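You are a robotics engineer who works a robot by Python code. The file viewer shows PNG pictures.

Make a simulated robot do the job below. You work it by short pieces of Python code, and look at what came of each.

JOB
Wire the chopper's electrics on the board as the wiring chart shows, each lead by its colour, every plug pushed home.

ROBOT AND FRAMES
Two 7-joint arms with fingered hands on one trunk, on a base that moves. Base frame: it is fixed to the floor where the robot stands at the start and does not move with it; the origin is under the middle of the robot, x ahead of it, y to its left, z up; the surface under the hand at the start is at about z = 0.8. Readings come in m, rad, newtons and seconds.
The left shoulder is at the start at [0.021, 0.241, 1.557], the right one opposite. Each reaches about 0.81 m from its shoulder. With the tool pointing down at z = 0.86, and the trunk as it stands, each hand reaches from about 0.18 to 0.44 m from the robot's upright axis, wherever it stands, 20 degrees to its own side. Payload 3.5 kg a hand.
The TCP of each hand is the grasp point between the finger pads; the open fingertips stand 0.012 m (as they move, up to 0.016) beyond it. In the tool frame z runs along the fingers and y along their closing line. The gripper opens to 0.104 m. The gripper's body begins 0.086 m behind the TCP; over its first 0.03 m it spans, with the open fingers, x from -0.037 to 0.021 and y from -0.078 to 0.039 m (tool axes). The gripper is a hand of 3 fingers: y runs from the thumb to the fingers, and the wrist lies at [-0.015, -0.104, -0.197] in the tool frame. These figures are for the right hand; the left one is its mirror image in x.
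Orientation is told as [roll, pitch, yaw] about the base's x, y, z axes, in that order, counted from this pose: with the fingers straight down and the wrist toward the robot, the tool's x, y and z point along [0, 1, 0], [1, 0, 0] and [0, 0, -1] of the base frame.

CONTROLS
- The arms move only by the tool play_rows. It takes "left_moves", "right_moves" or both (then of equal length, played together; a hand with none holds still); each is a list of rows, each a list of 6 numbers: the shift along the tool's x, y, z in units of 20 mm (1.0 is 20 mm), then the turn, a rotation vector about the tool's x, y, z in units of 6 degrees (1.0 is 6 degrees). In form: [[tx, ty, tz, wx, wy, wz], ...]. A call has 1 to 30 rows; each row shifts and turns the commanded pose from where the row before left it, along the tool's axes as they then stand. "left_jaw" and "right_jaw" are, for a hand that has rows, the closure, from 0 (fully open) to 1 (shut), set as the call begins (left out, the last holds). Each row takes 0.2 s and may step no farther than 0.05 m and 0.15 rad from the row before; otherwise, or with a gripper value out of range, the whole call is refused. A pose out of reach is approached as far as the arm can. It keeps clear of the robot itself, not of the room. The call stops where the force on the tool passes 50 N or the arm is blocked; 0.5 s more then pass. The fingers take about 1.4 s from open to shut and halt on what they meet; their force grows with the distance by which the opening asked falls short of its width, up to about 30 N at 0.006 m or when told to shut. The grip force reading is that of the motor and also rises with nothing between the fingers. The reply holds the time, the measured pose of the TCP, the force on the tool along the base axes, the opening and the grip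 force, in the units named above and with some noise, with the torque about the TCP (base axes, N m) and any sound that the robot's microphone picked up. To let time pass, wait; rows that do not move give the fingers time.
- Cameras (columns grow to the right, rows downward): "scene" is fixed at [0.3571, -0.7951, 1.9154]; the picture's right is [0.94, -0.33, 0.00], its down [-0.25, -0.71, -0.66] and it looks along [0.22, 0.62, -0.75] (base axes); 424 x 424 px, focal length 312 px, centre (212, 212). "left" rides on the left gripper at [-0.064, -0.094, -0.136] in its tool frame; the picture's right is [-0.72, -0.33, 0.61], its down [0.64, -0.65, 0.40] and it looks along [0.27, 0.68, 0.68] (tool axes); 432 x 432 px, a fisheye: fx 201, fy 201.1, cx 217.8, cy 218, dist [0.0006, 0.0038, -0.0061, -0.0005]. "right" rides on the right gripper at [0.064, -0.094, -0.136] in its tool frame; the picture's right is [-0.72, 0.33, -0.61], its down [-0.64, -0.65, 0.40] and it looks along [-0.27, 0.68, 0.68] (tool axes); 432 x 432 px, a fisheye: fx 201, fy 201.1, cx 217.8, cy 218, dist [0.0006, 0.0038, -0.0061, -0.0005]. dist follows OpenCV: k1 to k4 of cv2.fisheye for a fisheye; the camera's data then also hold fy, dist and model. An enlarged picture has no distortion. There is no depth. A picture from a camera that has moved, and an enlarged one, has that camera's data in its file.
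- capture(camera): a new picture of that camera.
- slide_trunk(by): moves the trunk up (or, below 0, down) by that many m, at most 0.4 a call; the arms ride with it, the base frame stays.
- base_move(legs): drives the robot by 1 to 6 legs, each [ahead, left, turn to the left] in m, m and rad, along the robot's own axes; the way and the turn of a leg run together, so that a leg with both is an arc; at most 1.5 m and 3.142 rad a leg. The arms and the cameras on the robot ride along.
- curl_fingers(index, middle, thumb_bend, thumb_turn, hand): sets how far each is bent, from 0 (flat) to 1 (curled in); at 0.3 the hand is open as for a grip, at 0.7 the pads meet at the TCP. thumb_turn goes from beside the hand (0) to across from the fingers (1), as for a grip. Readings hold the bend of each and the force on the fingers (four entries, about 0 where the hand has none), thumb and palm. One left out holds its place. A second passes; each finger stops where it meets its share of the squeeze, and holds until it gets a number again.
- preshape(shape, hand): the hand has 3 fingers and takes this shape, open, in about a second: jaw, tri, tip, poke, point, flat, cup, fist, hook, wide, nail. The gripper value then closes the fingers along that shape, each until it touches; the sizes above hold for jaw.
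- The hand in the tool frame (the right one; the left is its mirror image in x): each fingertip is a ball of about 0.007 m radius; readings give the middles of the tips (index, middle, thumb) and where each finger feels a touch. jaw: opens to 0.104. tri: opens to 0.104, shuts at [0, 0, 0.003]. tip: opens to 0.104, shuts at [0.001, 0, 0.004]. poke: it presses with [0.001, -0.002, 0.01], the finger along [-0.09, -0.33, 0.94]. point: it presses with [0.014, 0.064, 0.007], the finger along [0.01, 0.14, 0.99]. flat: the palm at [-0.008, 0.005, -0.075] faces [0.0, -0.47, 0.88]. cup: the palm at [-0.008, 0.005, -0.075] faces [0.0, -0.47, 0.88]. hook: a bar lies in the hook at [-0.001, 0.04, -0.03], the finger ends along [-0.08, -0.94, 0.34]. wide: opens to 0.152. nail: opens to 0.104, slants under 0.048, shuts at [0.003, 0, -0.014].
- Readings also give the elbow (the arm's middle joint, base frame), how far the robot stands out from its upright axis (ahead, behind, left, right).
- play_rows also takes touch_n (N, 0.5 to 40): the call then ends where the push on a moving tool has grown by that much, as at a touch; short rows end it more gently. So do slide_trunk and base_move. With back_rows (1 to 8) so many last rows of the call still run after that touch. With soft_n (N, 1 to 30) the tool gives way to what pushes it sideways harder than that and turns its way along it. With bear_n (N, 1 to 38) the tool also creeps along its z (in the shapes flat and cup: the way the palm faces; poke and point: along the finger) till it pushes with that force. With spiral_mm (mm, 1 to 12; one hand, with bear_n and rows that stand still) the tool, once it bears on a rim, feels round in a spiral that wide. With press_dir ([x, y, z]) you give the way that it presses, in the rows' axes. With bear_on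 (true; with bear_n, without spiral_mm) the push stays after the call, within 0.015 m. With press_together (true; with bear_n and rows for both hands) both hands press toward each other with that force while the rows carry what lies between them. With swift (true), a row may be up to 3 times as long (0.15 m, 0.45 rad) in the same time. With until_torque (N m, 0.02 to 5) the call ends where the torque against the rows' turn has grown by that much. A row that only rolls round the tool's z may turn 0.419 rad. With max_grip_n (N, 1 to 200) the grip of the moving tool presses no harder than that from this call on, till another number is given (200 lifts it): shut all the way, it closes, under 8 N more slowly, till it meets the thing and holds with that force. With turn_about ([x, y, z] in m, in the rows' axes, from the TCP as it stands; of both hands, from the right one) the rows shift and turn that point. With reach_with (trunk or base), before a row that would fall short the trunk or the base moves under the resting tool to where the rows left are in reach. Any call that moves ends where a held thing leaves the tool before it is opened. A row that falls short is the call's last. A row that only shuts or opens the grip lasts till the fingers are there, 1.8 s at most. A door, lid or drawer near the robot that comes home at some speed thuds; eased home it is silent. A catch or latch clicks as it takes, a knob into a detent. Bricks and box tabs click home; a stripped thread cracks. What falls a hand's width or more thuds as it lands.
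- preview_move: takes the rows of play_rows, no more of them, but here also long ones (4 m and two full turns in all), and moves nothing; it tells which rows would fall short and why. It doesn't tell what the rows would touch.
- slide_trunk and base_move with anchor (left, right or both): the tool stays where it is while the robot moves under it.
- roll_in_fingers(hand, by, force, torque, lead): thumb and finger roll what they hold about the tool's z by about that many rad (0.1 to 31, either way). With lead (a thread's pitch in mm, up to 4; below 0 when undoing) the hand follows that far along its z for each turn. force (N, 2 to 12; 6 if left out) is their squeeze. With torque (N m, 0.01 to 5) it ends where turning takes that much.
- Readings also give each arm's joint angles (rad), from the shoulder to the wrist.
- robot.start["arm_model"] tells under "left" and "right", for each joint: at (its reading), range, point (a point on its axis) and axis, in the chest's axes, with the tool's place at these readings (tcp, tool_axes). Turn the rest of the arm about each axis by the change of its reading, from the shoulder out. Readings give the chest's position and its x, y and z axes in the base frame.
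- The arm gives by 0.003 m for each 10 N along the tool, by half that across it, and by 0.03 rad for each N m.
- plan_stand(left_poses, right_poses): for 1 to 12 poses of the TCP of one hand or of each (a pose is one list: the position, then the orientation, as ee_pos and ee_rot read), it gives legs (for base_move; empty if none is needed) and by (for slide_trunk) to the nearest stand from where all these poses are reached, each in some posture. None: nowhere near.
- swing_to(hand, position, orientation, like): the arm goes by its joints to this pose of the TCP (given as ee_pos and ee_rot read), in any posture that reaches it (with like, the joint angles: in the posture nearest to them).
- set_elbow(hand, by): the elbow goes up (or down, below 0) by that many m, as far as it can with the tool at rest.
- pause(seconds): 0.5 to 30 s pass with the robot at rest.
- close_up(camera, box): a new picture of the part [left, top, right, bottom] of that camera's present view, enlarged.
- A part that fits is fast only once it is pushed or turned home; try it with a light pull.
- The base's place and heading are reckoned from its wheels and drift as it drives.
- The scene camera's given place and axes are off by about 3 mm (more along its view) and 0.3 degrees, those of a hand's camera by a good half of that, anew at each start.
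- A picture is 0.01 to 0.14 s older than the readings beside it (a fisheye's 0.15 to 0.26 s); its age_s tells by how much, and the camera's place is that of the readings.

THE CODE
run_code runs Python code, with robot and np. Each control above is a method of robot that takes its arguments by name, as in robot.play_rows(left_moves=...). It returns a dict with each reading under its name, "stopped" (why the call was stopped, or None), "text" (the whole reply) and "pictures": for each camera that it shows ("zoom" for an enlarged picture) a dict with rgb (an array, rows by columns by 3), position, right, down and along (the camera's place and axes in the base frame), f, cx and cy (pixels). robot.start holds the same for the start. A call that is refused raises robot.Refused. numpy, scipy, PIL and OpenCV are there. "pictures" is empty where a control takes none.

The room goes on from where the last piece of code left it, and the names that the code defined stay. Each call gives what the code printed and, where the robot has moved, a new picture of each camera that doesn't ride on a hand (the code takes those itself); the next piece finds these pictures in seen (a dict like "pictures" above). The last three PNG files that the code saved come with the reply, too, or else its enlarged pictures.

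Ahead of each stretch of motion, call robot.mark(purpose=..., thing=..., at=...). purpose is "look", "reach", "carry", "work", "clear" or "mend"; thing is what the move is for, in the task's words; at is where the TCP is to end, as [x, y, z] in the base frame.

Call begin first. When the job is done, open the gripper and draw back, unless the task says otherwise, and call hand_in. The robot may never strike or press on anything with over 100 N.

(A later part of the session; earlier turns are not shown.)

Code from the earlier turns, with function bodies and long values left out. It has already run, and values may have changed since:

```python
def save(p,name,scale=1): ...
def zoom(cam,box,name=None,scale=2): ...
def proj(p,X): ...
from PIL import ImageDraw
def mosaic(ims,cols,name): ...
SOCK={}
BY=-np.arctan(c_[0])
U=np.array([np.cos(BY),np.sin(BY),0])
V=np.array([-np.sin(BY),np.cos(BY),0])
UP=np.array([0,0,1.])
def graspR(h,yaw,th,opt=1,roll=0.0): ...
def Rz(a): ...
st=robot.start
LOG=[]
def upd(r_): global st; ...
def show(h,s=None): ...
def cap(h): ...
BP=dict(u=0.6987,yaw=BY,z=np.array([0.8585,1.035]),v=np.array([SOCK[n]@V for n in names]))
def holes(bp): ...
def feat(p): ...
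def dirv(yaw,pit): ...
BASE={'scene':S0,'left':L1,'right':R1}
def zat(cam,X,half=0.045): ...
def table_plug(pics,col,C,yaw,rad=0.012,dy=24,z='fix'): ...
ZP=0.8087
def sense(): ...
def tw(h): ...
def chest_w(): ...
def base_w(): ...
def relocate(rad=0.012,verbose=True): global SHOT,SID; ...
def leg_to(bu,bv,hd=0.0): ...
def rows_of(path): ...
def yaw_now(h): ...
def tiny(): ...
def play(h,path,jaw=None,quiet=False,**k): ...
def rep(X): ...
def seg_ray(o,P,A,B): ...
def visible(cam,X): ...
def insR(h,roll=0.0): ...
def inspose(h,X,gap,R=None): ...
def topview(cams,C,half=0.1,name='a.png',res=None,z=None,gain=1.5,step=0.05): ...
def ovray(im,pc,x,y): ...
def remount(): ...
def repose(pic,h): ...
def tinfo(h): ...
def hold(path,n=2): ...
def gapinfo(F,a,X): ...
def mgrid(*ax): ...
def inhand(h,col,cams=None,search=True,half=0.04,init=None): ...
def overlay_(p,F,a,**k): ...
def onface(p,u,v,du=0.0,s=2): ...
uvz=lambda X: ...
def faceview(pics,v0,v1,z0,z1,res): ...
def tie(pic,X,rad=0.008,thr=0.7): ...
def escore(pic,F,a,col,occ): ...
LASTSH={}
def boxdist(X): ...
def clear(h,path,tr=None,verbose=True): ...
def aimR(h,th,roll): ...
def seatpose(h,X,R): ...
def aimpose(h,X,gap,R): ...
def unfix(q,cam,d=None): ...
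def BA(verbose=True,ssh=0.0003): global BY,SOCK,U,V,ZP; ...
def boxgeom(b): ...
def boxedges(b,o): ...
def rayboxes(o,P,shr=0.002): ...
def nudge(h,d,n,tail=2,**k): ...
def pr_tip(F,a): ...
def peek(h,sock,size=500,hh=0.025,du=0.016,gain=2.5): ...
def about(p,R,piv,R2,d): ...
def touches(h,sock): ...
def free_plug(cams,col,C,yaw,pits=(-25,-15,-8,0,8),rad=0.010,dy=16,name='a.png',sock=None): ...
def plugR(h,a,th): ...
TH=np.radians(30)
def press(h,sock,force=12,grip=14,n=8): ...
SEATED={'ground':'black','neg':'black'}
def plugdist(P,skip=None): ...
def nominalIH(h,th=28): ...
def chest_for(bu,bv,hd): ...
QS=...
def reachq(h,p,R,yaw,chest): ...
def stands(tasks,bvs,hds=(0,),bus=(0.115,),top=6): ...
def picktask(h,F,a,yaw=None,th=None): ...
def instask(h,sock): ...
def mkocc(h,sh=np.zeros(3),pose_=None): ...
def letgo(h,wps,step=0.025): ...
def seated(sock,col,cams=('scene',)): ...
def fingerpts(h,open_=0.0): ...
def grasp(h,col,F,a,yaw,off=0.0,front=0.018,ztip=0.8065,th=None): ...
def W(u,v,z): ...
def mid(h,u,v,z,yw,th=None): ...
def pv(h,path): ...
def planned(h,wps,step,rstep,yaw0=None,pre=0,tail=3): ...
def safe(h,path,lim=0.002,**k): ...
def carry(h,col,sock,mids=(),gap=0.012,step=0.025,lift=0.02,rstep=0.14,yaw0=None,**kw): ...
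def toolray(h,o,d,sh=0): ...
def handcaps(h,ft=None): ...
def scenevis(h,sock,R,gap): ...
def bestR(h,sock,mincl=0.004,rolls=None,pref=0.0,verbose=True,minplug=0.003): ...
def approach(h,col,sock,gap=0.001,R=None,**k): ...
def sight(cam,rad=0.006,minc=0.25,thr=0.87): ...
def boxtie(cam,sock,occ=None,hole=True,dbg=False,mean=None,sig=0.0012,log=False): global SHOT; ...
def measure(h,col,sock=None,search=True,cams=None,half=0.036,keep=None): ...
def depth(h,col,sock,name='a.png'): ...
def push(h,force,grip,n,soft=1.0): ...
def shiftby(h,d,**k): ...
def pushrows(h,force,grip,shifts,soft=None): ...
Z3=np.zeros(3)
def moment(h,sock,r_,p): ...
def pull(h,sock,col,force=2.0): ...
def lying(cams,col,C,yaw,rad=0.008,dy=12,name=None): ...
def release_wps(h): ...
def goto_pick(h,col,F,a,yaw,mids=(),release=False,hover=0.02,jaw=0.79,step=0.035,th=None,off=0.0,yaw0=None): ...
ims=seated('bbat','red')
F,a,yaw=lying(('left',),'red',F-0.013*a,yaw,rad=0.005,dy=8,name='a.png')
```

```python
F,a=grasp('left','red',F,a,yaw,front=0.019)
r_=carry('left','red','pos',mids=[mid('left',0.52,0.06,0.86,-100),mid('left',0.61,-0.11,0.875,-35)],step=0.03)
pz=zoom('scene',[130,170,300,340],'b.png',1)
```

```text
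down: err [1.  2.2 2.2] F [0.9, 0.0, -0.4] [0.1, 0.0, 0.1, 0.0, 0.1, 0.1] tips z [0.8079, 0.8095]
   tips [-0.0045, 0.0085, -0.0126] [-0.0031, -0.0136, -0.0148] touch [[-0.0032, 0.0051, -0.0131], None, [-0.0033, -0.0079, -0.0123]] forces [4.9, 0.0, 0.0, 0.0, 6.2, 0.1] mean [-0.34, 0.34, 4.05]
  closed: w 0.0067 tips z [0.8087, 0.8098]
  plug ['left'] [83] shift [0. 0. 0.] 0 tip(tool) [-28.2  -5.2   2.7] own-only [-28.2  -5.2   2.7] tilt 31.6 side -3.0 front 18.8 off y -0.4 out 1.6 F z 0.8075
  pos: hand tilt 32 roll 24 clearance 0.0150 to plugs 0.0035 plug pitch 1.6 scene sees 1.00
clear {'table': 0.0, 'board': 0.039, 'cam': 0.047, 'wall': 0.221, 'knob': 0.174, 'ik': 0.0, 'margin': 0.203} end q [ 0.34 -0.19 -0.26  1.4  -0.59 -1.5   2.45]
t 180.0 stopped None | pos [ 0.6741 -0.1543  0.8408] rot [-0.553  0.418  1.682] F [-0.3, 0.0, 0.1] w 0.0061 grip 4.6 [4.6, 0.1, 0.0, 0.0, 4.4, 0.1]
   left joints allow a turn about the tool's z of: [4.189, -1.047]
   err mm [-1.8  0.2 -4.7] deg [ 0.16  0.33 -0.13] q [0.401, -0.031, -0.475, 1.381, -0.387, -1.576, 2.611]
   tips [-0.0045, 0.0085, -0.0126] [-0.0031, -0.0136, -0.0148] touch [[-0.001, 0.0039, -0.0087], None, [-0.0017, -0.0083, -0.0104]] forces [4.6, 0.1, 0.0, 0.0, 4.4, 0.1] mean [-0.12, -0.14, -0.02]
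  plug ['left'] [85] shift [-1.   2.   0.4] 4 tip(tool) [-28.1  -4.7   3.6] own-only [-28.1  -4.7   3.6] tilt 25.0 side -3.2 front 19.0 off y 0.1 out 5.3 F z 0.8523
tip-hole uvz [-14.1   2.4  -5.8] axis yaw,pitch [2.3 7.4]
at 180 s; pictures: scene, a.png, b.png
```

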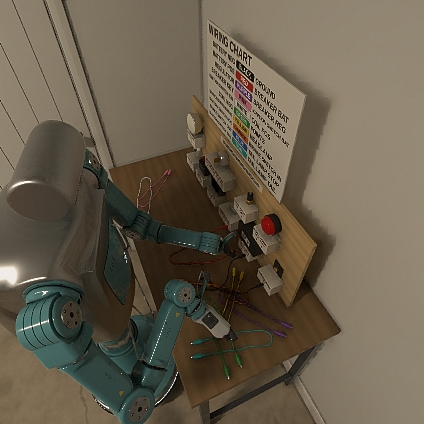

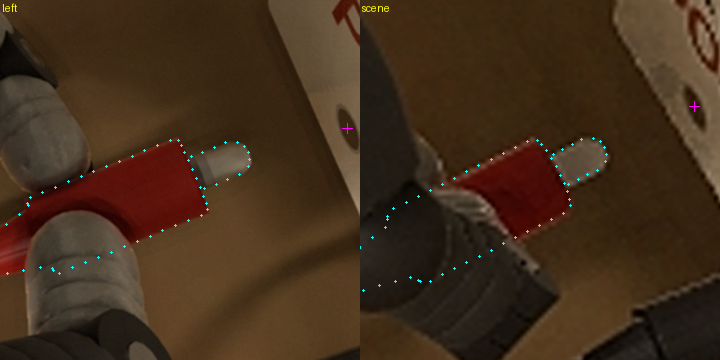

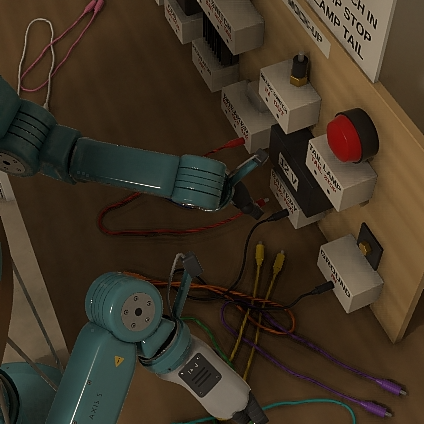

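```python
F,a=approach('left','red','pos',gap=0.0015)
```

```text
pos: hand tilt 25 roll 24 clearance 0.0133 to plugs 0.0083 plug pitch 1.3 scene sees 0.93
clear {'table': 0.029, 'board': 0.026, 'cam': 0.023, 'wall': 0.553, 'knob': 0.466, 'ik': 0.0, 'margin': 0.232} end q [ 0.44 -0.17 -0.24  1.33 -0.48 -1.58  2.35]
t 181.8 stopped None | pos [ 0.6855 -0.1546  0.8509] rot [-0.44   0.416  1.692] F [0.0, 0.7, 0.1] w 0.0067 grip 4.8 [5.0, 0.0, 0.1, 0.1, 5.0, 0.0]
   left joints allow a turn about the tool's z of: [2.618, -1.571]
   err mm [ 3.  -2.   1.5] deg [ 0.17 -0.03  0.13] q [0.506, -0.009, -0.475, 1.321, -0.246, -1.649, 2.532]
   tips [-0.0034, 0.0092, -0.0143] [-0.0031, -0.0136, -0.0148] touch [[-0.0015, 0.0039, -0.0089], None, [-0.0017, -0.0078, -0.0109]] forces [5.0, 0.0, 0.1, 0.1, 5.0, 0.0] mean [-0.34, -0.09, -0.33]
  plug ['left', 'scene'] [79, 23] shift [-1.2  2.1  0.4] 0 tip(tool) [-28.6  -5.8   1.6] own-only [-27.2  -3.3   5.2] tilt 15.5 side -8.5 front 18.8 off y 1.2 out 8.6 F z 0.8611
tip-hole uvz [ 0.8 -2.3  3.9] axis yaw,pitch [-1. 12.]
at 182 s; pictures: scene, a.png
```

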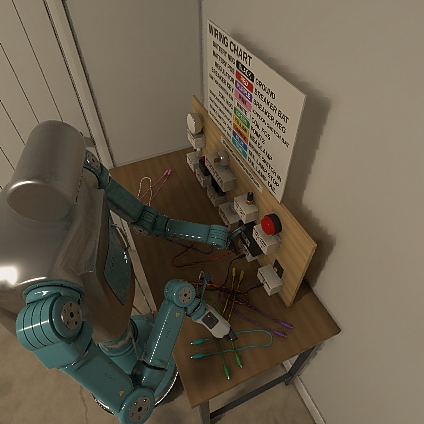

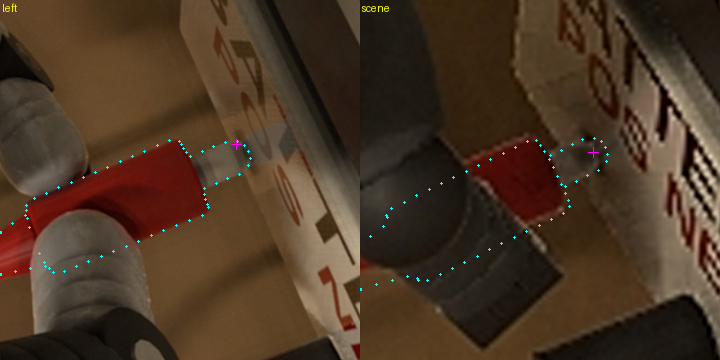

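```python
robot.mark(purpose='work',thing='red plug into BATTERY POS',at=rep(tw('left')[0]+0.009*U))
shiftby('left',0.0017*V-0.0017*UP); pushrows('left',5,10,[Z3]*4); depth('left','red','pos'); touches('left','pos')
```

```text
shifted [-1.1  1.8 -2. ] of [-0.   1.7 -1.7]
  push 5 N: moved uvz [ 1.8  0.3 -0.3] F [-2.6  0.3 -1.1] mean [-2.1 -0.6  0.2] grip 9.9 touch [[0.0002, 0.0041, -0.0096], None, [-0.0034, -0.0085, -0.01]] [] None
  gap 8.5 mm, aside 1.0, angle 0, score 67 | pinch uvz [-28.5   3.3   3.2]
   touch uvz [[-29.5, 6.5, -4.4], [-25.8, -4.1, 2.4]] F uvz [-2.1 -0.6  0.2] torque [0.01, -0.03, -0.02]
at 184 s; pictures: scene, a.png
```

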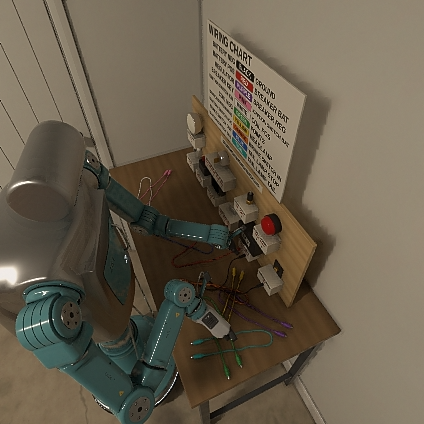

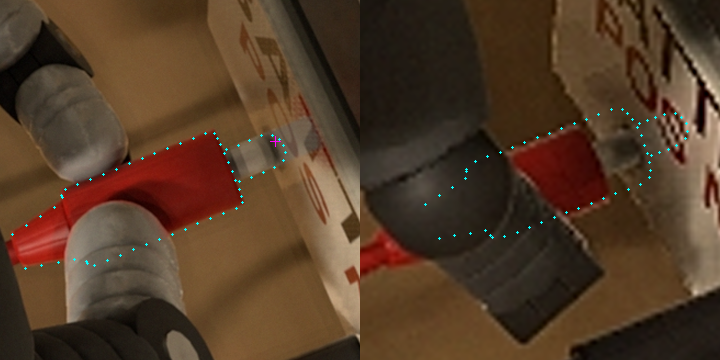

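```python
def closelook(h,sock,name='a.png',cams=None):
    X=SOCK[sock]; ims=[]; ring=[X+0.003*(np.cos(t)*V+np.sin(t)*UP) for t in np.linspace(0,2*np.pi,8,endpoint=False)]
    for c in (cams or (h,'scene')):
        pc=zat(c,X-0.008*U,0.02)
        if c==h: pc['position']=pc['position']+LASTSH[h]
        im=overlay_(pc,None,None,c=X-0.008*U,h=0.017,size=520,gain=2.4); d=ImageDraw.Draw(im)
        for q in proj(pc,np.array(ring))@im.M[:,:2].T+im.M[:,2]: d.ellipse([q[0]-1.5,q[1]-1.5,q[0]+1.5,q[1]+1.5],fill=(0,255,0))
        for vec,cl in ((V,(0,255,255)),(UP,(255,255,0)),(-U,(255,0,255))):
            q=proj(pc,np.array([X,X+0.004*vec]))@im.M[:,:2].T+im.M[:,2]; q=q-q[0]+[70,70]; d.line(list(q.ravel()),fill=cl,width=2)
        ims.append(im)
    mosaic(ims,len(ims),name)
closelook('left','pos')
```

```text
at 184 s; pictures: a.png
```

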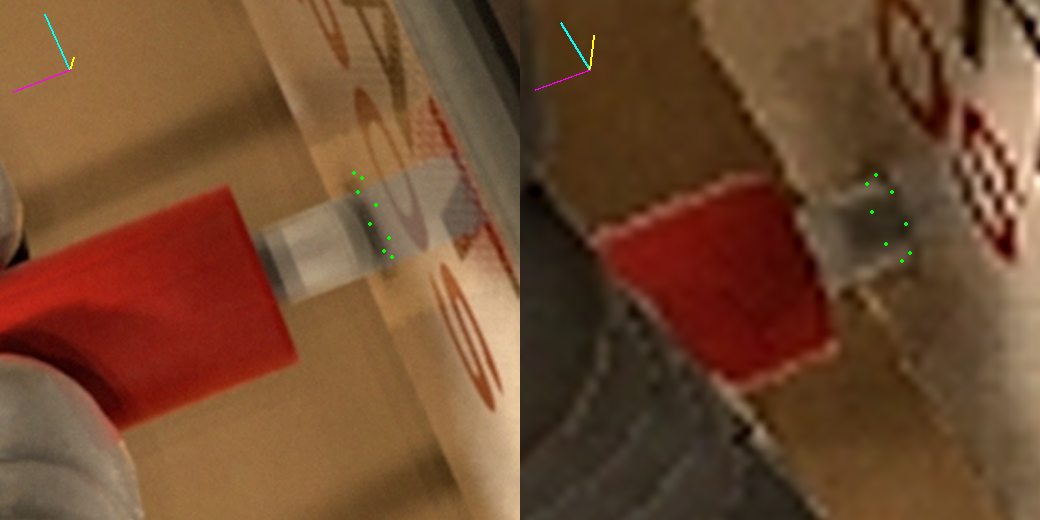

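```python
ok=pushrows('left',22,26,[Z3,0.0008*UP-0.0003*V,0.0008*UP-0.0003*V,0.0008*UP,0.0005*UP,Z3,Z3]); depth('left','red','pos'); touches('left','pos'); print(moment('left','pos',st,tw('left')[0]+LASTSH['left']))
```

```text
push 22 N: moved uvz [14.  -1.2  1.9] F [-17.2   0.2   1.2] mean [-13.7  -0.2  -0.8] grip 26.1 touch [[0.0001, 0.0048, -0.009], None, [0.0014, -0.0072, -0.0106]] ['heard: snap'] None
  gap -1.0 mm, aside 1.0, angle 0, score 48 | pinch uvz [-16.5   1.5   4.2]
   touch uvz [[-15.0, 5.8, -3.1], [-16.3, -4.9, 2.5]] F uvz [-13.7  -0.2  -0.8] torque [0.0, -0.08, 0.06]
(array([-17.2,   0.2,   1.2]), array([-6., 82., 28.]))
at 185 s; pictures: scene, a.png
```

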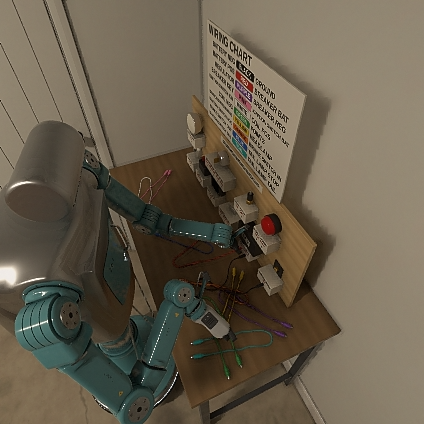

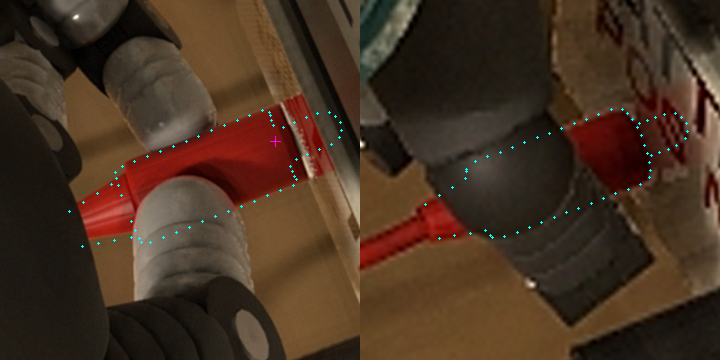

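```python
import inspect
names=['pull','release_wps','letgo','goto_pick','grasp','carry','approach','measure','seated','lying','free_plug','picktask','instask','stands','leg_to','relocate','mid','planned','safe','play','shiftby','pushrows','push','depth','bestR','aimpose','seatpose','topview','zat','zoom','graspR','closelook','clear','pv','mkpath','hold','nudge','mosaic','overlay_','nominalIH','reachq','BA','tw','sense','upd','show','tinfo']
names=list(SOCK.keys())
H_=holes(BP); print(max(np.linalg.norm(H_[k]-SOCK[k]) for k in SOCK))
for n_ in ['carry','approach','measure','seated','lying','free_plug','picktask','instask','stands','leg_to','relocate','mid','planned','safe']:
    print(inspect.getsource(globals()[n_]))
```

```text
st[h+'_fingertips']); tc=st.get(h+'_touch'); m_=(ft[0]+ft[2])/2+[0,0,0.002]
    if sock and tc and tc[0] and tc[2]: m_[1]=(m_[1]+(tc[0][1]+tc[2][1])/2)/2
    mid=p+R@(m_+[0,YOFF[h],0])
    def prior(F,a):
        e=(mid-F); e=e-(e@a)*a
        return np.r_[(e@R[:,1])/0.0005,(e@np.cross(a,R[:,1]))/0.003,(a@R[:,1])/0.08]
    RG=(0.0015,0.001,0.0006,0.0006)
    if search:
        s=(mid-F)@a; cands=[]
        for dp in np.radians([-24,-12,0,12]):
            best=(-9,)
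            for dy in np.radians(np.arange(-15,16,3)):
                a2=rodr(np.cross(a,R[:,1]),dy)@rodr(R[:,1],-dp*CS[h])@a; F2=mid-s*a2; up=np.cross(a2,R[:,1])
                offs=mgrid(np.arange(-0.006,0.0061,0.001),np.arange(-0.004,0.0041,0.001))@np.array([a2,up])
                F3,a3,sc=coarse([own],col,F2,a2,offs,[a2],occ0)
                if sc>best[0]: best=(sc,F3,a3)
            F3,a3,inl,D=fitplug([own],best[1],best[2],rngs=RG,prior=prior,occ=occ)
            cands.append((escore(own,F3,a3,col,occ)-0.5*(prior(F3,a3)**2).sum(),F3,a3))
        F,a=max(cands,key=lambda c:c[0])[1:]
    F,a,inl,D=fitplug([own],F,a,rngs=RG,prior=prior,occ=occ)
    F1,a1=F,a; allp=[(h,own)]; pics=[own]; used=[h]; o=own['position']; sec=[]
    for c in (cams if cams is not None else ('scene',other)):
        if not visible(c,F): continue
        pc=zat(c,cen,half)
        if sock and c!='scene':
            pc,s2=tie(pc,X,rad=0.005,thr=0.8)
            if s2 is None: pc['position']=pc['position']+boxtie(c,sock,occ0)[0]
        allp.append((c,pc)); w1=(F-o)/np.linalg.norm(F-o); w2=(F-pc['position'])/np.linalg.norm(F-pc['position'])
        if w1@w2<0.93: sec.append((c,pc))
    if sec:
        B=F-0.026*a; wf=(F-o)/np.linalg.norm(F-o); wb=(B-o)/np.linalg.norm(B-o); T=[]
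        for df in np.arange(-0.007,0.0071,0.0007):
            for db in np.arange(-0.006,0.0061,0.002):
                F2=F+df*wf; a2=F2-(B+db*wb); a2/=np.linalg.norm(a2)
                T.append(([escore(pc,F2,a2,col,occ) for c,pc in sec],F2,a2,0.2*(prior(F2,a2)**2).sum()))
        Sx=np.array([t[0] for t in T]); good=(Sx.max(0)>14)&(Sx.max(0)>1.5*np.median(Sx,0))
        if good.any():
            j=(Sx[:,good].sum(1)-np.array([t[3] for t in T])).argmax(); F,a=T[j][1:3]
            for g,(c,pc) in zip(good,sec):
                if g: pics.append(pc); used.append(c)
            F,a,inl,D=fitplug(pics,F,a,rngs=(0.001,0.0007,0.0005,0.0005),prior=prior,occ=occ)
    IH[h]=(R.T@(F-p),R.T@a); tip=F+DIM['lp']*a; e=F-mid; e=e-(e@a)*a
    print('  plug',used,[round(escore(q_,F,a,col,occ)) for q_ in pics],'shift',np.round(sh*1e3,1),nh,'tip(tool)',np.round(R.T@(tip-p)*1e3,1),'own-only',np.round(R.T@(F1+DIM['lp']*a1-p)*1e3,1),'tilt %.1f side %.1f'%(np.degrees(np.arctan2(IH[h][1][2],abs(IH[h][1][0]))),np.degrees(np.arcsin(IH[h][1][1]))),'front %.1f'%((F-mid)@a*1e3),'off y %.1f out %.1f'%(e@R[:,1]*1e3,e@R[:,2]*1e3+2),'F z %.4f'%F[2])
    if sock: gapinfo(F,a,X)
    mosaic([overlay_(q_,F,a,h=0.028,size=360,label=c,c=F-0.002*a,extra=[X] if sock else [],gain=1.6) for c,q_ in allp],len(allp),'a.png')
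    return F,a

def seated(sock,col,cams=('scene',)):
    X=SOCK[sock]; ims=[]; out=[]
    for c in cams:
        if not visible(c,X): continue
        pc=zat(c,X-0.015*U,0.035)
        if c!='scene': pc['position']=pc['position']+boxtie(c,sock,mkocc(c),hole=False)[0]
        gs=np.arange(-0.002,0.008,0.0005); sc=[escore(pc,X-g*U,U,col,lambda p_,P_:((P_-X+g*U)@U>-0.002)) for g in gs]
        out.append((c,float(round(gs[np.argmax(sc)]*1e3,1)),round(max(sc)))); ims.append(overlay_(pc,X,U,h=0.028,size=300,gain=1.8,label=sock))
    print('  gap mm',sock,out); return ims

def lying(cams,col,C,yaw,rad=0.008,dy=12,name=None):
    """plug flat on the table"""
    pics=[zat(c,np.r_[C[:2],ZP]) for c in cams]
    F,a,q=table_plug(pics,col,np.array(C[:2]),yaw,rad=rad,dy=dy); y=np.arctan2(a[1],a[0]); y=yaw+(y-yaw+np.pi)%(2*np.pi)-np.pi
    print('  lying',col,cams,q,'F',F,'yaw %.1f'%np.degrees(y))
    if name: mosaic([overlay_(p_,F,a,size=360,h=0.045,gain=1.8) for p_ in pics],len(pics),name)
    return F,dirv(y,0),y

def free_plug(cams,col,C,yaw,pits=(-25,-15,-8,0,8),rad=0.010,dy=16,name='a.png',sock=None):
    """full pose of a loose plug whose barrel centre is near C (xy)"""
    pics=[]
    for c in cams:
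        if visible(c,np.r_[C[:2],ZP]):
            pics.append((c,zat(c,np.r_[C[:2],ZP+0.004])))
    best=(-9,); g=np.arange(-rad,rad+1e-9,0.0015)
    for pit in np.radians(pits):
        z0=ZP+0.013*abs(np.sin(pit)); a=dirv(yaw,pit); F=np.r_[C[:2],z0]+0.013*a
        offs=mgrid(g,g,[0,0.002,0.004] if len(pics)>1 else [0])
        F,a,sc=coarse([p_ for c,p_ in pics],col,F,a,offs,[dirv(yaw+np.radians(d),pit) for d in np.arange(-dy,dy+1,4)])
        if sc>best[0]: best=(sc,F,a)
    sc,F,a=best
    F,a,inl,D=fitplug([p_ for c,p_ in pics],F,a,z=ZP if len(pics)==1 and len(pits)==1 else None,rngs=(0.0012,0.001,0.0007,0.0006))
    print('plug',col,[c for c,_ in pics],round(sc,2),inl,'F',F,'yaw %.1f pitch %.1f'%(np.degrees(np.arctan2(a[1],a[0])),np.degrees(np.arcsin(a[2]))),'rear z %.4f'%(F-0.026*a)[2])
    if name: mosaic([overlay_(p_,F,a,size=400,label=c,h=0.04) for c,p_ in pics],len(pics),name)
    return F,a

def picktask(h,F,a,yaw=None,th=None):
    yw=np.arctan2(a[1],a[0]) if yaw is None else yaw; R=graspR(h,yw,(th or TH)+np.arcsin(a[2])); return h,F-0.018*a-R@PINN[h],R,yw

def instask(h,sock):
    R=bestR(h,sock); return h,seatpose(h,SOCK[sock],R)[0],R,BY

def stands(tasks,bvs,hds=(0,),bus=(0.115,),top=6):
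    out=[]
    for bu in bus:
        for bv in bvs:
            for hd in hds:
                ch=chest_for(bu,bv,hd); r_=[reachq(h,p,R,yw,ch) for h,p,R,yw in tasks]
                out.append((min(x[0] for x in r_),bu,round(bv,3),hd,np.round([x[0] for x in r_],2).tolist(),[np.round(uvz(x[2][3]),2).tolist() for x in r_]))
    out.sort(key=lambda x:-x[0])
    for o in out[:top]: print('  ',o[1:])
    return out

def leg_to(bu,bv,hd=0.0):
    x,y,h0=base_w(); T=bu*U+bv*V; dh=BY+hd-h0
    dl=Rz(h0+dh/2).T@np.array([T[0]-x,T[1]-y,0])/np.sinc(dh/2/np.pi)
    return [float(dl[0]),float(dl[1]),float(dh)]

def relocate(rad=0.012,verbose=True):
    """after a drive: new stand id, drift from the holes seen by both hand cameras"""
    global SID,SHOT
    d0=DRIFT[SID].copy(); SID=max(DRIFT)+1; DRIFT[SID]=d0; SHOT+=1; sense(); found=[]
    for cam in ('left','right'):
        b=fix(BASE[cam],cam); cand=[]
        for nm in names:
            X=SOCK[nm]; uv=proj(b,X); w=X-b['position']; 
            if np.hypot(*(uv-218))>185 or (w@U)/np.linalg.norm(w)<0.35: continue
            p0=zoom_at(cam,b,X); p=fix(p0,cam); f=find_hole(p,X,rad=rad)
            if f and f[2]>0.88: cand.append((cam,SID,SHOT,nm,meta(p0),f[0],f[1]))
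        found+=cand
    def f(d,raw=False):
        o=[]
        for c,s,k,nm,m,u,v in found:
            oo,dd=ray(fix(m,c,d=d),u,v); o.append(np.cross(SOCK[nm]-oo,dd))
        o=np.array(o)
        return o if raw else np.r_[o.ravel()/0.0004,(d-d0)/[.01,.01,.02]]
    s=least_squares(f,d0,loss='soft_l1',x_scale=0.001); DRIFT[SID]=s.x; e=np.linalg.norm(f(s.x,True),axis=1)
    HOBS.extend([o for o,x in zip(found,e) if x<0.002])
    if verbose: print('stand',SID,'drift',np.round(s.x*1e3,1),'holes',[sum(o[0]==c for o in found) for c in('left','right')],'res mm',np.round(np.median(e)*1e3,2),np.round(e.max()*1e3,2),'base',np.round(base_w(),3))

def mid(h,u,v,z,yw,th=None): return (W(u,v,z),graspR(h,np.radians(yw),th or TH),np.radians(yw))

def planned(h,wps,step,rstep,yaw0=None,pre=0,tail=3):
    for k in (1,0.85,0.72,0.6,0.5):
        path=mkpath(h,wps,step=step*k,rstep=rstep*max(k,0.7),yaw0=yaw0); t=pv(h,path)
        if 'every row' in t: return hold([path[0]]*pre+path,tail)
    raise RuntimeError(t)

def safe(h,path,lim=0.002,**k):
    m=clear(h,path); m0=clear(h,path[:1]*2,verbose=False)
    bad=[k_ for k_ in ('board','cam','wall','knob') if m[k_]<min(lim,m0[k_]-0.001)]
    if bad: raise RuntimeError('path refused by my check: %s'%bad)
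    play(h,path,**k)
at 185 s; pictures: none, as the robot has not moved
```

```python
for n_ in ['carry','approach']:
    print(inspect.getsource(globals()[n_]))
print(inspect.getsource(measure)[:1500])
pull('left','pos','red')
ims=seated('pos','red'); mosaic(ims,1,'b.png')
```

```text
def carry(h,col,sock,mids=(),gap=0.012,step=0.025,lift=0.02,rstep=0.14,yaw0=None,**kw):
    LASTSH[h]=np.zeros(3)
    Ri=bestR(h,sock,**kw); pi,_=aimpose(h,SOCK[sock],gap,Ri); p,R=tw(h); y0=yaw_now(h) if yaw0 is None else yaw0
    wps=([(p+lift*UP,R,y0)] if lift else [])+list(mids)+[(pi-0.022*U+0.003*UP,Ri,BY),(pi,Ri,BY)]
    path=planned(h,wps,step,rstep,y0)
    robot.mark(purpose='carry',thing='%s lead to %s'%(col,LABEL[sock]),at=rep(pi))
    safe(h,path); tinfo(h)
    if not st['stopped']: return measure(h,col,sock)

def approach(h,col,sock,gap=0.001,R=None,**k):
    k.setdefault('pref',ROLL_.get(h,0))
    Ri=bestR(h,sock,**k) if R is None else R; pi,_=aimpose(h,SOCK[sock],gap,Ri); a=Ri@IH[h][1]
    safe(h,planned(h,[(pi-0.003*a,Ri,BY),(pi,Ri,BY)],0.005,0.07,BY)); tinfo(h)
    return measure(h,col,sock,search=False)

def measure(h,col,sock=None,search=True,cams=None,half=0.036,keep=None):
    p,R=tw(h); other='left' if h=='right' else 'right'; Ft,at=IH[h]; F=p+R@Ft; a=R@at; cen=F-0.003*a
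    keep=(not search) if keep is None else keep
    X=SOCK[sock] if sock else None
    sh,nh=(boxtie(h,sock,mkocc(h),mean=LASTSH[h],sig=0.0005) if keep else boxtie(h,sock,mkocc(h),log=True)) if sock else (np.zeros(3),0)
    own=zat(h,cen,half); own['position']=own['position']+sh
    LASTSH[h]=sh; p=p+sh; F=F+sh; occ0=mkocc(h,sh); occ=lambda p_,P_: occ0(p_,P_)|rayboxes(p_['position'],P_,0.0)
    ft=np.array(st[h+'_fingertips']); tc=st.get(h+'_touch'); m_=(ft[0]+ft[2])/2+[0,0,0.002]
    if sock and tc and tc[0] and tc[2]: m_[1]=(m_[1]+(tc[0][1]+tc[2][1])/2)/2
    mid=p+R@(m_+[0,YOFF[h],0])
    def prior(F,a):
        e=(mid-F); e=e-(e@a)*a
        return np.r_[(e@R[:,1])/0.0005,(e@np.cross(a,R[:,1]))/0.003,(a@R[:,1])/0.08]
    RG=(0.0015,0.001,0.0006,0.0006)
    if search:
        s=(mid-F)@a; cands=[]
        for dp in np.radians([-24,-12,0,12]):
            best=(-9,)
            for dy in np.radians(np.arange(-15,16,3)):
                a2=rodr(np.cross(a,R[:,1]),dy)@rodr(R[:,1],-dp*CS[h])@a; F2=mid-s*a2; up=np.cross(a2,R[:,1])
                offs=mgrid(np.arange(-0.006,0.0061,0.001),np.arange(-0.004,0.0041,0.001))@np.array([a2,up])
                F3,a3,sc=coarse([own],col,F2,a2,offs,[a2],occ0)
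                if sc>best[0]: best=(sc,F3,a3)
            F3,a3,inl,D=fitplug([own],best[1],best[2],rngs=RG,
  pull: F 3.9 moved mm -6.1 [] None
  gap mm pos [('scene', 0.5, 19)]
at 187 s; pictures: scene, b.png
```

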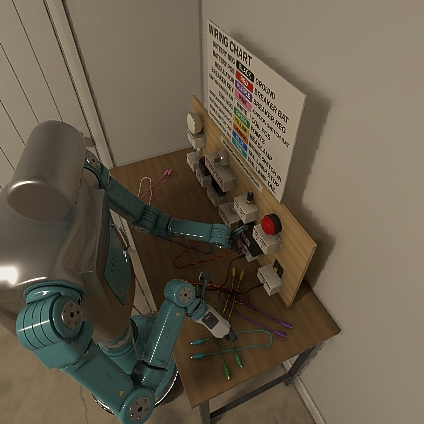

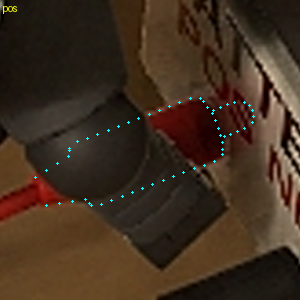

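```python
BASE['scene']=cap('scene')
topview(('scene',),(0.53,0.3),0.27,name='a.png')
topview(('scene',),(0.56,-0.32),0.3,name='b.png')
pz=zat('scene',np.array([0.57,0.45,ZP]),0.05); save(pz,'c.png',1)
print(st['text'])
```

```text
time: 186.5
left_ee_pos: [0.6953, -0.1532, 0.8516]
left_ee_rot: [-0.442, 0.414, 1.691]
left_ft_force: [4.0, -1.1, -0.7]
left_mean force: [-1.66, -1.08, -0.96]
left_wrist_torque: [0.0, 0.02, -0.04]
left_gripper_width: 0.0042
left_finger_force: 8.6
left_shape: nail
left_bend: [0.75, 1.0, 0.5, 1.0]
left_finger forces: [8.5, 0.0, 0.0, 0.0, 9.1, 0.0]
left_fingertips: [[-0.003, 0.0085, -0.0134], [0.0079, -0.0035, -0.0589], [-0.004, -0.0144, -0.014]]
left_touch: [[-0.0004, 0.0024, -0.009], -, [-0.003, -0.0095, -0.0098]]
left_joint angles: [0.529, -0.014, -0.461, 1.285, -0.248, -1.628, 2.522]
left_elbow: [0.3738, -0.027, 1.0395]
right_ee_pos: [0.5173, -0.4659, 0.9562]
right_ee_rot: [0.35, -0.007, -1.226]
right_ft_force: [0.3, -0.3, -1.2]
right_mean force: [-0.2, 0.08, 0.39]
right_wrist_torque: [0.04, -0.03, 0.02]
right_gripper_width: 0.0229
right_finger_force: 0.1
right_shape: nail
right_bend: [0.71, 0.93, 0.5, 1.0]
right_finger forces: [0.1, 0.1, 0.0, 0.0, 0.0, 0.0]
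right_fingertips: [[0.0024, 0.019, -0.014], [-0.01, -0.0035, -0.0481], [0.0021, -0.0188, -0.0153]]
right_joint angles: [0.407, 0.445, -0.82, 2.159, -0.18, -1.936, 1.873]
right_elbow: [0.2184, -0.581, 1.0407]
left joints allow a turn about the tool's z of: [2.618, -1.745]
trunk travel left (down, up): [-0.394, 0.36]
robot x, y, heading: [0.1333, -0.2075, -0.201]
stands out: [0.565, 0.24, 0.3, 0.423]
chest position: [0.1571, -0.2114, 1.2996]
chest axes: [[0.9785, -0.1957, -0.065], [0.1961, 0.9806, 0.0], [0.0638, -0.0128, 0.9979]]
at 187 s; pictures: a.png, b.png, c.png
```

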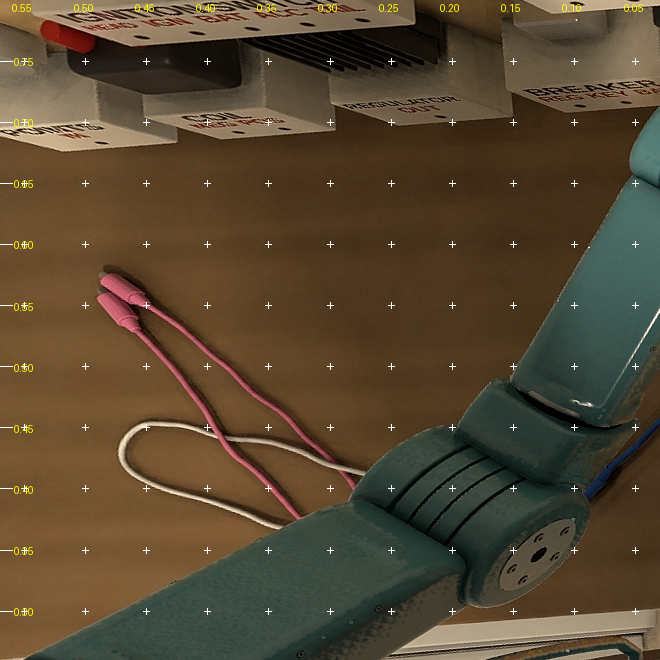

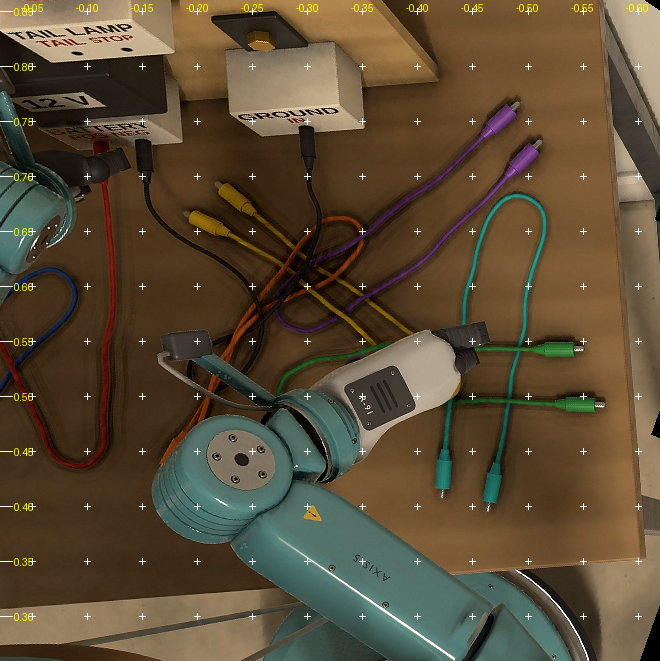

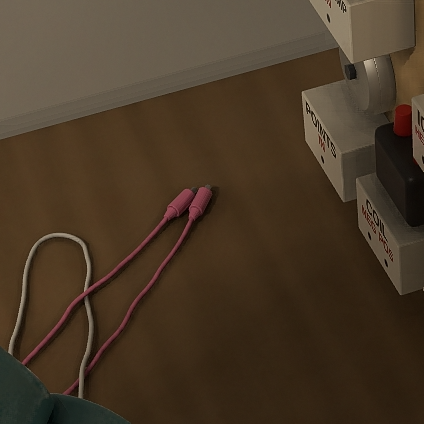

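```python
sense()
topview(('right',),(0.56,-0.42),0.17,name='a.png',gain=1.7)
topview(('scene',),(0.58,-0.30),0.12,name='b.png',gain=1.9)
save(BASE['right'],'c.png',2)
```

```text
at 187 s; pictures: a.png, b.png, c.png
```

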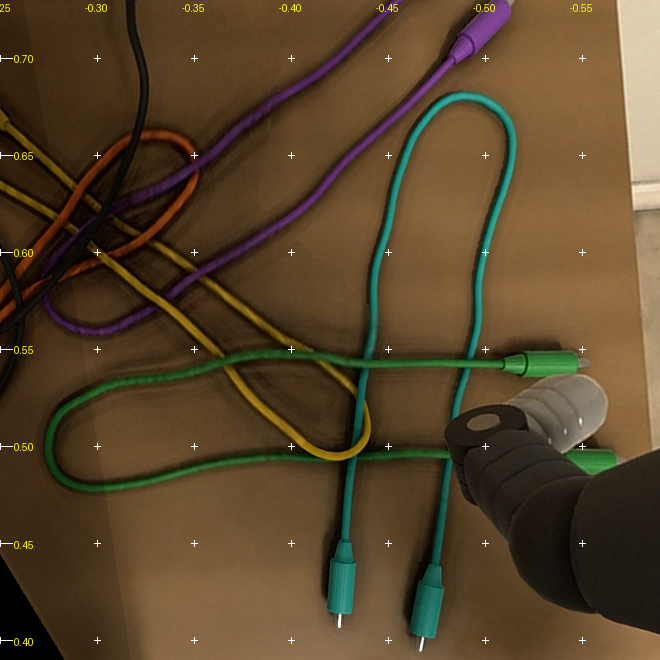

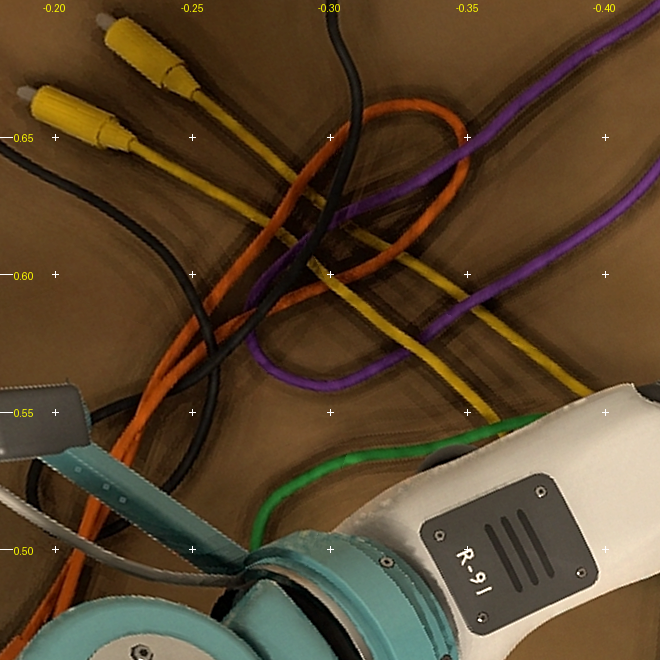

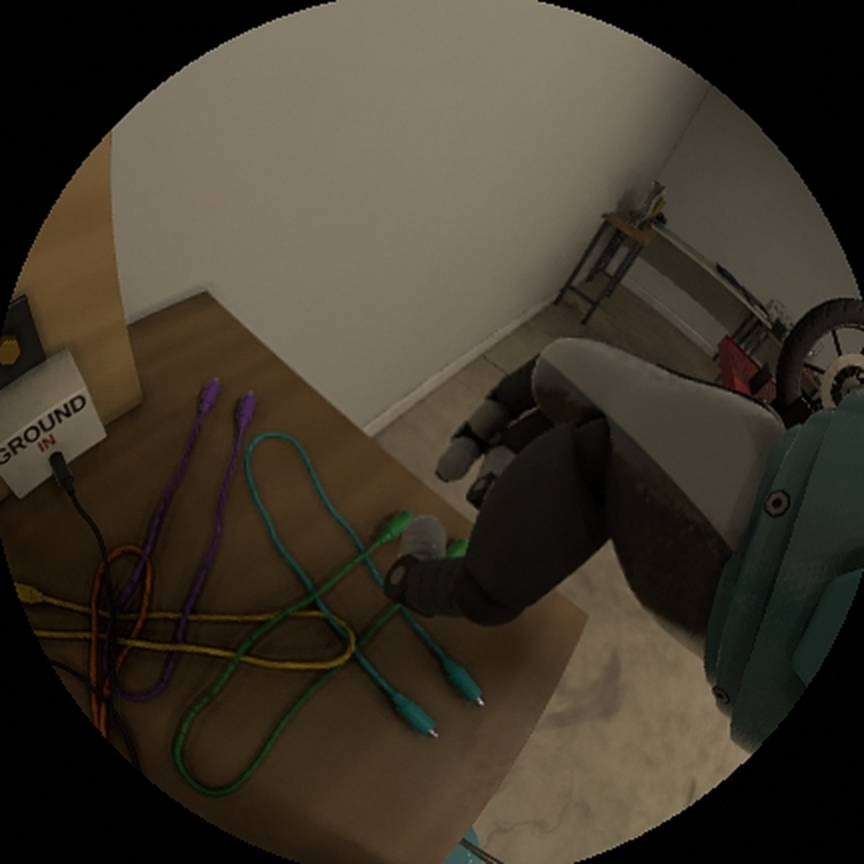

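```python
Fg,ag,yg=lying(('right','scene'),'green',(0.543,-0.535),np.radians(-90),name='a.png')
print(QS)
nominalIH('left')
tk=picktask('left',Fg,ag,yg)
print('pick now',reachq('left',tk[1],tk[2],tk[3],chest_w()))
print('pick'); stands([tk],np.arange(-0.35,0.01,0.05),hds=(-0.6,-0.45,-0.28,0),top=8)
for s_ in ('points','cneg','cpos'):
    print(s_); stands([instask('left',s_)],np.arange(-0.2,0.3,0.05),hds=(-0.28,0,0.28,0.5),top=8)
prev=None
for l_ in LOG:
    k_='robot x, y, heading'
    if prev and k_ in l_ and k_ in prev and np.abs(np.array(l_[k_])-prev[k_]).max()>0.01: print(prev['time'],l_['time'],prev[k_],l_[k_])
    prev=l_
```

```text
lying green ('right', 'scene') (0.67, [0.76, 0.79]) F [ 0.5425 -0.542   0.8072] yaw -89.0
{'right': [array([ 0.5,  0. , -0.4,  1.2, -0.6, -1.5,  2.1]), array([ 0.45,  0.65, -0.8 ,  1.5 ,  0.4 , -0.8 ,  0.7 ]), array([ 0.75,  0.65, -1.2 ,  1.25,  1.6 , -1.65, -1.5 ])], 'left': [array([ 0.5,  0. , -0.4,  1.2, -0.6, -1.5,  2.1]), array([ 0.45,  0.65, -0.8 ,  1.5 ,  0.4 , -0.8 ,  0.7 ]), array([ 0.75,  0.65, -1.2 ,  1.25,  1.6 , -1.65, -1.5 ])]}
pick now (np.float64(-5.750836728713488), array([ 0.6995, -0.3714, -1.1163,  0.2783, -0.4786, -0.5702,  1.9873]), array([[ 0.2095, -0.0449,  1.2983],
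       [ 0.2222,  0.0209,  1.2983],
       [ 0.265 , -0.0208,  1.2304],
       [ 0.3649, -0.1426,  1.087 ],
       [ 0.4091, -0.183 ,  1.0151],
       [ 0.4952, -0.3113,  0.9057],
       [ 0.5317, -0.3211,  0.8658]]))
pick
   (0.115, np.float64(-0.35), -0.6, [0.47], [[0.32, -0.19, 1.0]])
   (0.115, np.float64(-0.35), -0.45, [0.4], [[0.3, -0.19, 1.0]])
   (0.115, np.float64(-0.3), -0.6, [0.37], [[0.33, -0.19, 1.0]])
   (0.115, np.float64(-0.35), -0.28, [0.3], [[0.29, -0.2, 1.01]])
   (0.115, np.float64(-0.3), -0.45, [0.28], [[0.31, -0.19, 1.01]])
   (0.115, np.float64(-0.25), -0.6, [0.25], [[0.34, -0.19, 1.02]])
   (0.115, np.float64(-0.3), -0.28, [0.15], [[0.3, -0.2, 1.03]])
   (0.115, np.float64(-0.25), -0.45, [0.13], [[0.33, -0.2, 1.04]])
points
  points: hand tilt 28 roll 0 clearance 0.0136 to plugs 0.3852 plug pitch -0.0 scene sees 1.00
   (0.115, np.float64(-0.0), -0.28, [0.6], [[0.3, 0.32, 1.02]])
   (0.115, np.float64(-0.05), -0.28, [0.57], [[0.3, 0.29, 1.03]])
   (0.115, np.float64(0.05), -0.28, [0.57], [[0.31, 0.34, 1.01]])
   (0.115, np.float64(-0.1), -0.28, [0.54], [[0.3, 0.27, 1.04]])
   (0.115, np.float64(0.1), -0.28, [0.51], [[0.31, 0.35, 1.01]])
   (0.115, np.float64(-0.15), -0.28, [0.48], [[0.3, 0.24, 1.06]])
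   (0.115, np.float64(0.15), -0.28, [0.46], [[0.32, 0.37, 1.01]])
   (0.115, np.float64(0.05), 0, [0.44], [[0.3, 0.32, 1.03]])
cneg
  cneg: hand tilt 28 roll 0 clearance 0.0095 to plugs 0.2791 plug pitch -0.0 scene sees 1.00
   (0.115, np.float64(-0.1), -0.28, [0.6], [[0.3, 0.21, 1.02]])
   (0.115, np.float64(-0.15), -0.28, [0.58], [[0.3, 0.19, 1.03]])
   (0.115, np.float64(-0.05), -0.28, [0.56], [[0.31, 0.23, 1.01]])
   (0.115, np.float64(-0.2), -0.28, [0.54], [[0.3, 0.16, 1.04]])
   (0.115, np.float64(-0.0), -0.28, [0.5], [[0.31, 0.25, 1.01]])
   (0.115, np.float64(0.05), -0.28, [0.46], [[0.32, 0.27, 1.01]])
   (0.115, np.float64(-0.1), 0, [0.44], [[0.3, 0.19, 1.04]])
   (0.115, np.float64(-0.05), 0, [0.44], [[0.3, 0.22, 1.03]])
cpos
  cpos: hand tilt 28 roll 0 clearance 0.0095 to plugs 0.2436 plug pitch -0.0 scene sees 1.00
   (0.115, np.float64(-0.15), -0.28, [0.59], [[0.3, 0.17, 1.02]])
   (0.115, np.float64(-0.1), -0.28, [0.57], [[0.3, 0.19, 1.01]])
   (0.115, np.float64(-0.2), -0.28, [0.57], [[0.3, 0.15, 1.03]])
   (0.115, np.float64(-0.05), -0.28, [0.52], [[0.31, 0.21, 1.01]])
   (0.115, np.float64(-0.0), -0.28, [0.47], [[0.32, 0.23, 1.01]])
   (0.115, np.float64(-0.1), 0, [0.44], [[0.3, 0.17, 1.03]])
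   (0.115, np.float64(-0.15), 0, [0.44], [[0.3, 0.15, 1.04]])
   (0.115, np.float64(0.05), -0.28, [0.43], [[0.33, 0.25, 1.01]])
4.6 23.0 [0.0016, 0.0008, 0.004] [0.1225, -0.0491, 0.071]
132.0 133.7 [0.1186, -0.0461, 0.073] [0.1332, -0.207, -0.201]
at 187 s; pictures: a.png
```

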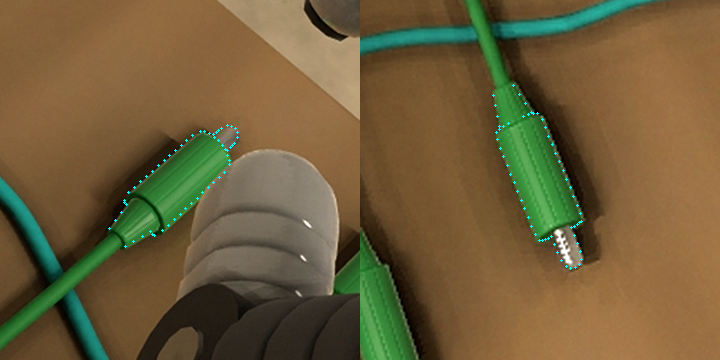

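```python
def brel(h,x,y,z,yw,th=None):
    bx,by,h0=base_w(); P_=np.array([bx,by,0])+Rz(h0)@np.array([x,y,z]); y_=np.radians(yw)+h0
    return (P_,graspR(h,y_,th or TH),y_)
def play2(pl,pr,jl=None,jr=None,**k):
    n=max(len(pl),len(pr)); pl=hold(pl,n-len(pl)); pr=hold(pr,n-len(pr)); rl,rr=rows_of(pl),rows_of(pr); first=True
    while rl:
        m=30 if len(rl)>=36 or len(rl)<=30 else len(rl)-8
        kw=dict(left_moves=rl[:m],right_moves=rr[:m]); rl=rl[m:]; rr=rr[m:]
        if first and jl is not None: kw['left_jaw']=jl
        if first and jr is not None: kw['right_jaw']=jr
        first=False; upd(robot.play_rows(**kw,**k))
        if st['stopped']: break
    sense()
    for h,pp in (('left',pl),('right',pr)):
        show(h); print('   err mm',np.round((tw(h)[0]-pp[-1][0])*1e3,1),'q',st[h+'_joint angles'])
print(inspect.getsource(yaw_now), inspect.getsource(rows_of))
pr_=planned('right',[brel('right',0.37,-0.40,0.95,55,np.radians(22))],0.03,0.12,yaw_now('right'),tail=0); clear('right',pr_); print(len(pr_))
pl_=planned('left',release_wps('left')+[mid('left',0.585,-0.215,0.925,-15),mid('left',0.53,-0.31,0.95,-60)],0.03,0.145,BY,pre=1,tail=0); clear('left',pl_); print(len(pl_))
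print(leg_to(0.115,-0.33,-0.42))
```

```text
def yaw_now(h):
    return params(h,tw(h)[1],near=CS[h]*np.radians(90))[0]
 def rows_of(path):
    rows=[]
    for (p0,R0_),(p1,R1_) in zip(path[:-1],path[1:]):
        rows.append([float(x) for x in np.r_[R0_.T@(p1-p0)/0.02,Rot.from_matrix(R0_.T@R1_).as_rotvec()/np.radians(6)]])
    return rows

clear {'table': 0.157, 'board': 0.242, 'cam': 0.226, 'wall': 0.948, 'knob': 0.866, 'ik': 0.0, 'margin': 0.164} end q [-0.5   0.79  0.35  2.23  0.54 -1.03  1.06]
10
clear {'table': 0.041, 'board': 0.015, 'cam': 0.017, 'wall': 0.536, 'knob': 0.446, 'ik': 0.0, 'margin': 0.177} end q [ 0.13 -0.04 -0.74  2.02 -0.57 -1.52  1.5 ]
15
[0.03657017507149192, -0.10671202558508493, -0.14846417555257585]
at 187 s; pictures: scene
```

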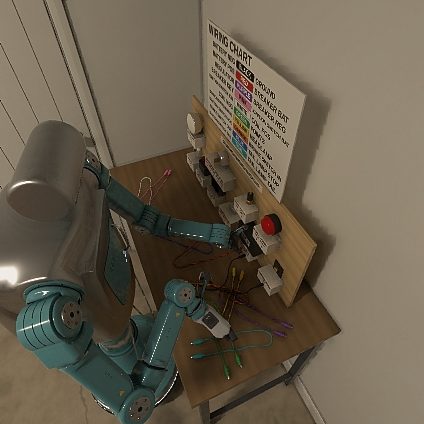

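```python
robot.mark(purpose='clear',thing='red lead',at=rep(pl_[-1][0]))
play2(pl_,pr_,jl=0.79)
robot.mark(purpose='reach',thing='green lead',at=rep(tk[1]))
upd(robot.base_move(legs=[leg_to(0.115,-0.33,-0.42)])); print(st['time'],st['stopped'])
import time; time.sleep(0.6)
sense(); relocate(); 
BASE['scene']=cap('scene')
ims=seated('pos','red')+seated('neg','black')+seated('bbat','red')+seated('ground','black'); mosaic(ims,4,'b.png')
print(uvz(tw('left')[0]),uvz(tw('right')[0]))
Fg,ag,yg=lying(('left','scene'),'green',(0.543,-0.535),np.radians(-90),name='a.png')
save(BASE['left'],'c.png',2)
```

```text
t 189.8 stopped None | pos [ 0.5494 -0.272   0.9492] rot [-0.523  0.004  0.514] F [0.3, 1.0, 0.5] w 0.0222 grip 0.2 [0.1, 0.0, 0.0, 0.0, 0.0, 0.1]
   left joints allow a turn about the tool's z of: [6.283, -0.698] / right joints allow a turn about the tool's z of: [1.92, -0.524]
   err mm [-3.9 -1.   0.1] q [0.449, 0.216, -1.072, 2.019, -0.309, -1.707, 1.901]
t 189.8 stopped None | pos [ 0.4181 -0.6739  0.9549] rot [ 0.384 -0.001 -0.808] F [0.7, 0.2, -0.1] w 0.0235 grip 0.1 [0.1, 0.0, 0.0, 0.0, 0.1, 0.0]
   left joints allow a turn about the tool's z of: [6.283, -0.698] / right joints allow a turn about the tool's z of: [1.92, -0.524]
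   err mm [0.6 0.7 2.6] q [-0.316, 1.763, -0.452, 2.231, 0.024, -0.675, 2.426]
191.5 None
stand 3 drift [-2.4  4.3 -3. ] holes [3, 0] res mm 0.16 0.36 base [ 0.135 -0.311 -0.356]
  gap mm pos [('scene', -0.5, 62)]
  gap mm neg [('scene', 0.5, 40)]
  gap mm bbat [('scene', -0.5, 61)]
  gap mm ground [('scene', 0.0, 46)]
[ 0.5025 -0.4798  0.9504] [ 0.2804 -0.8382  0.9529]
  lying green ('left', 'scene') (0.38, [0.14, 0.89]) F [ 0.5429 -0.5418  0.8061] yaw -88.8
at 191 s; pictures: scene, b.png, a.png, c.png
```

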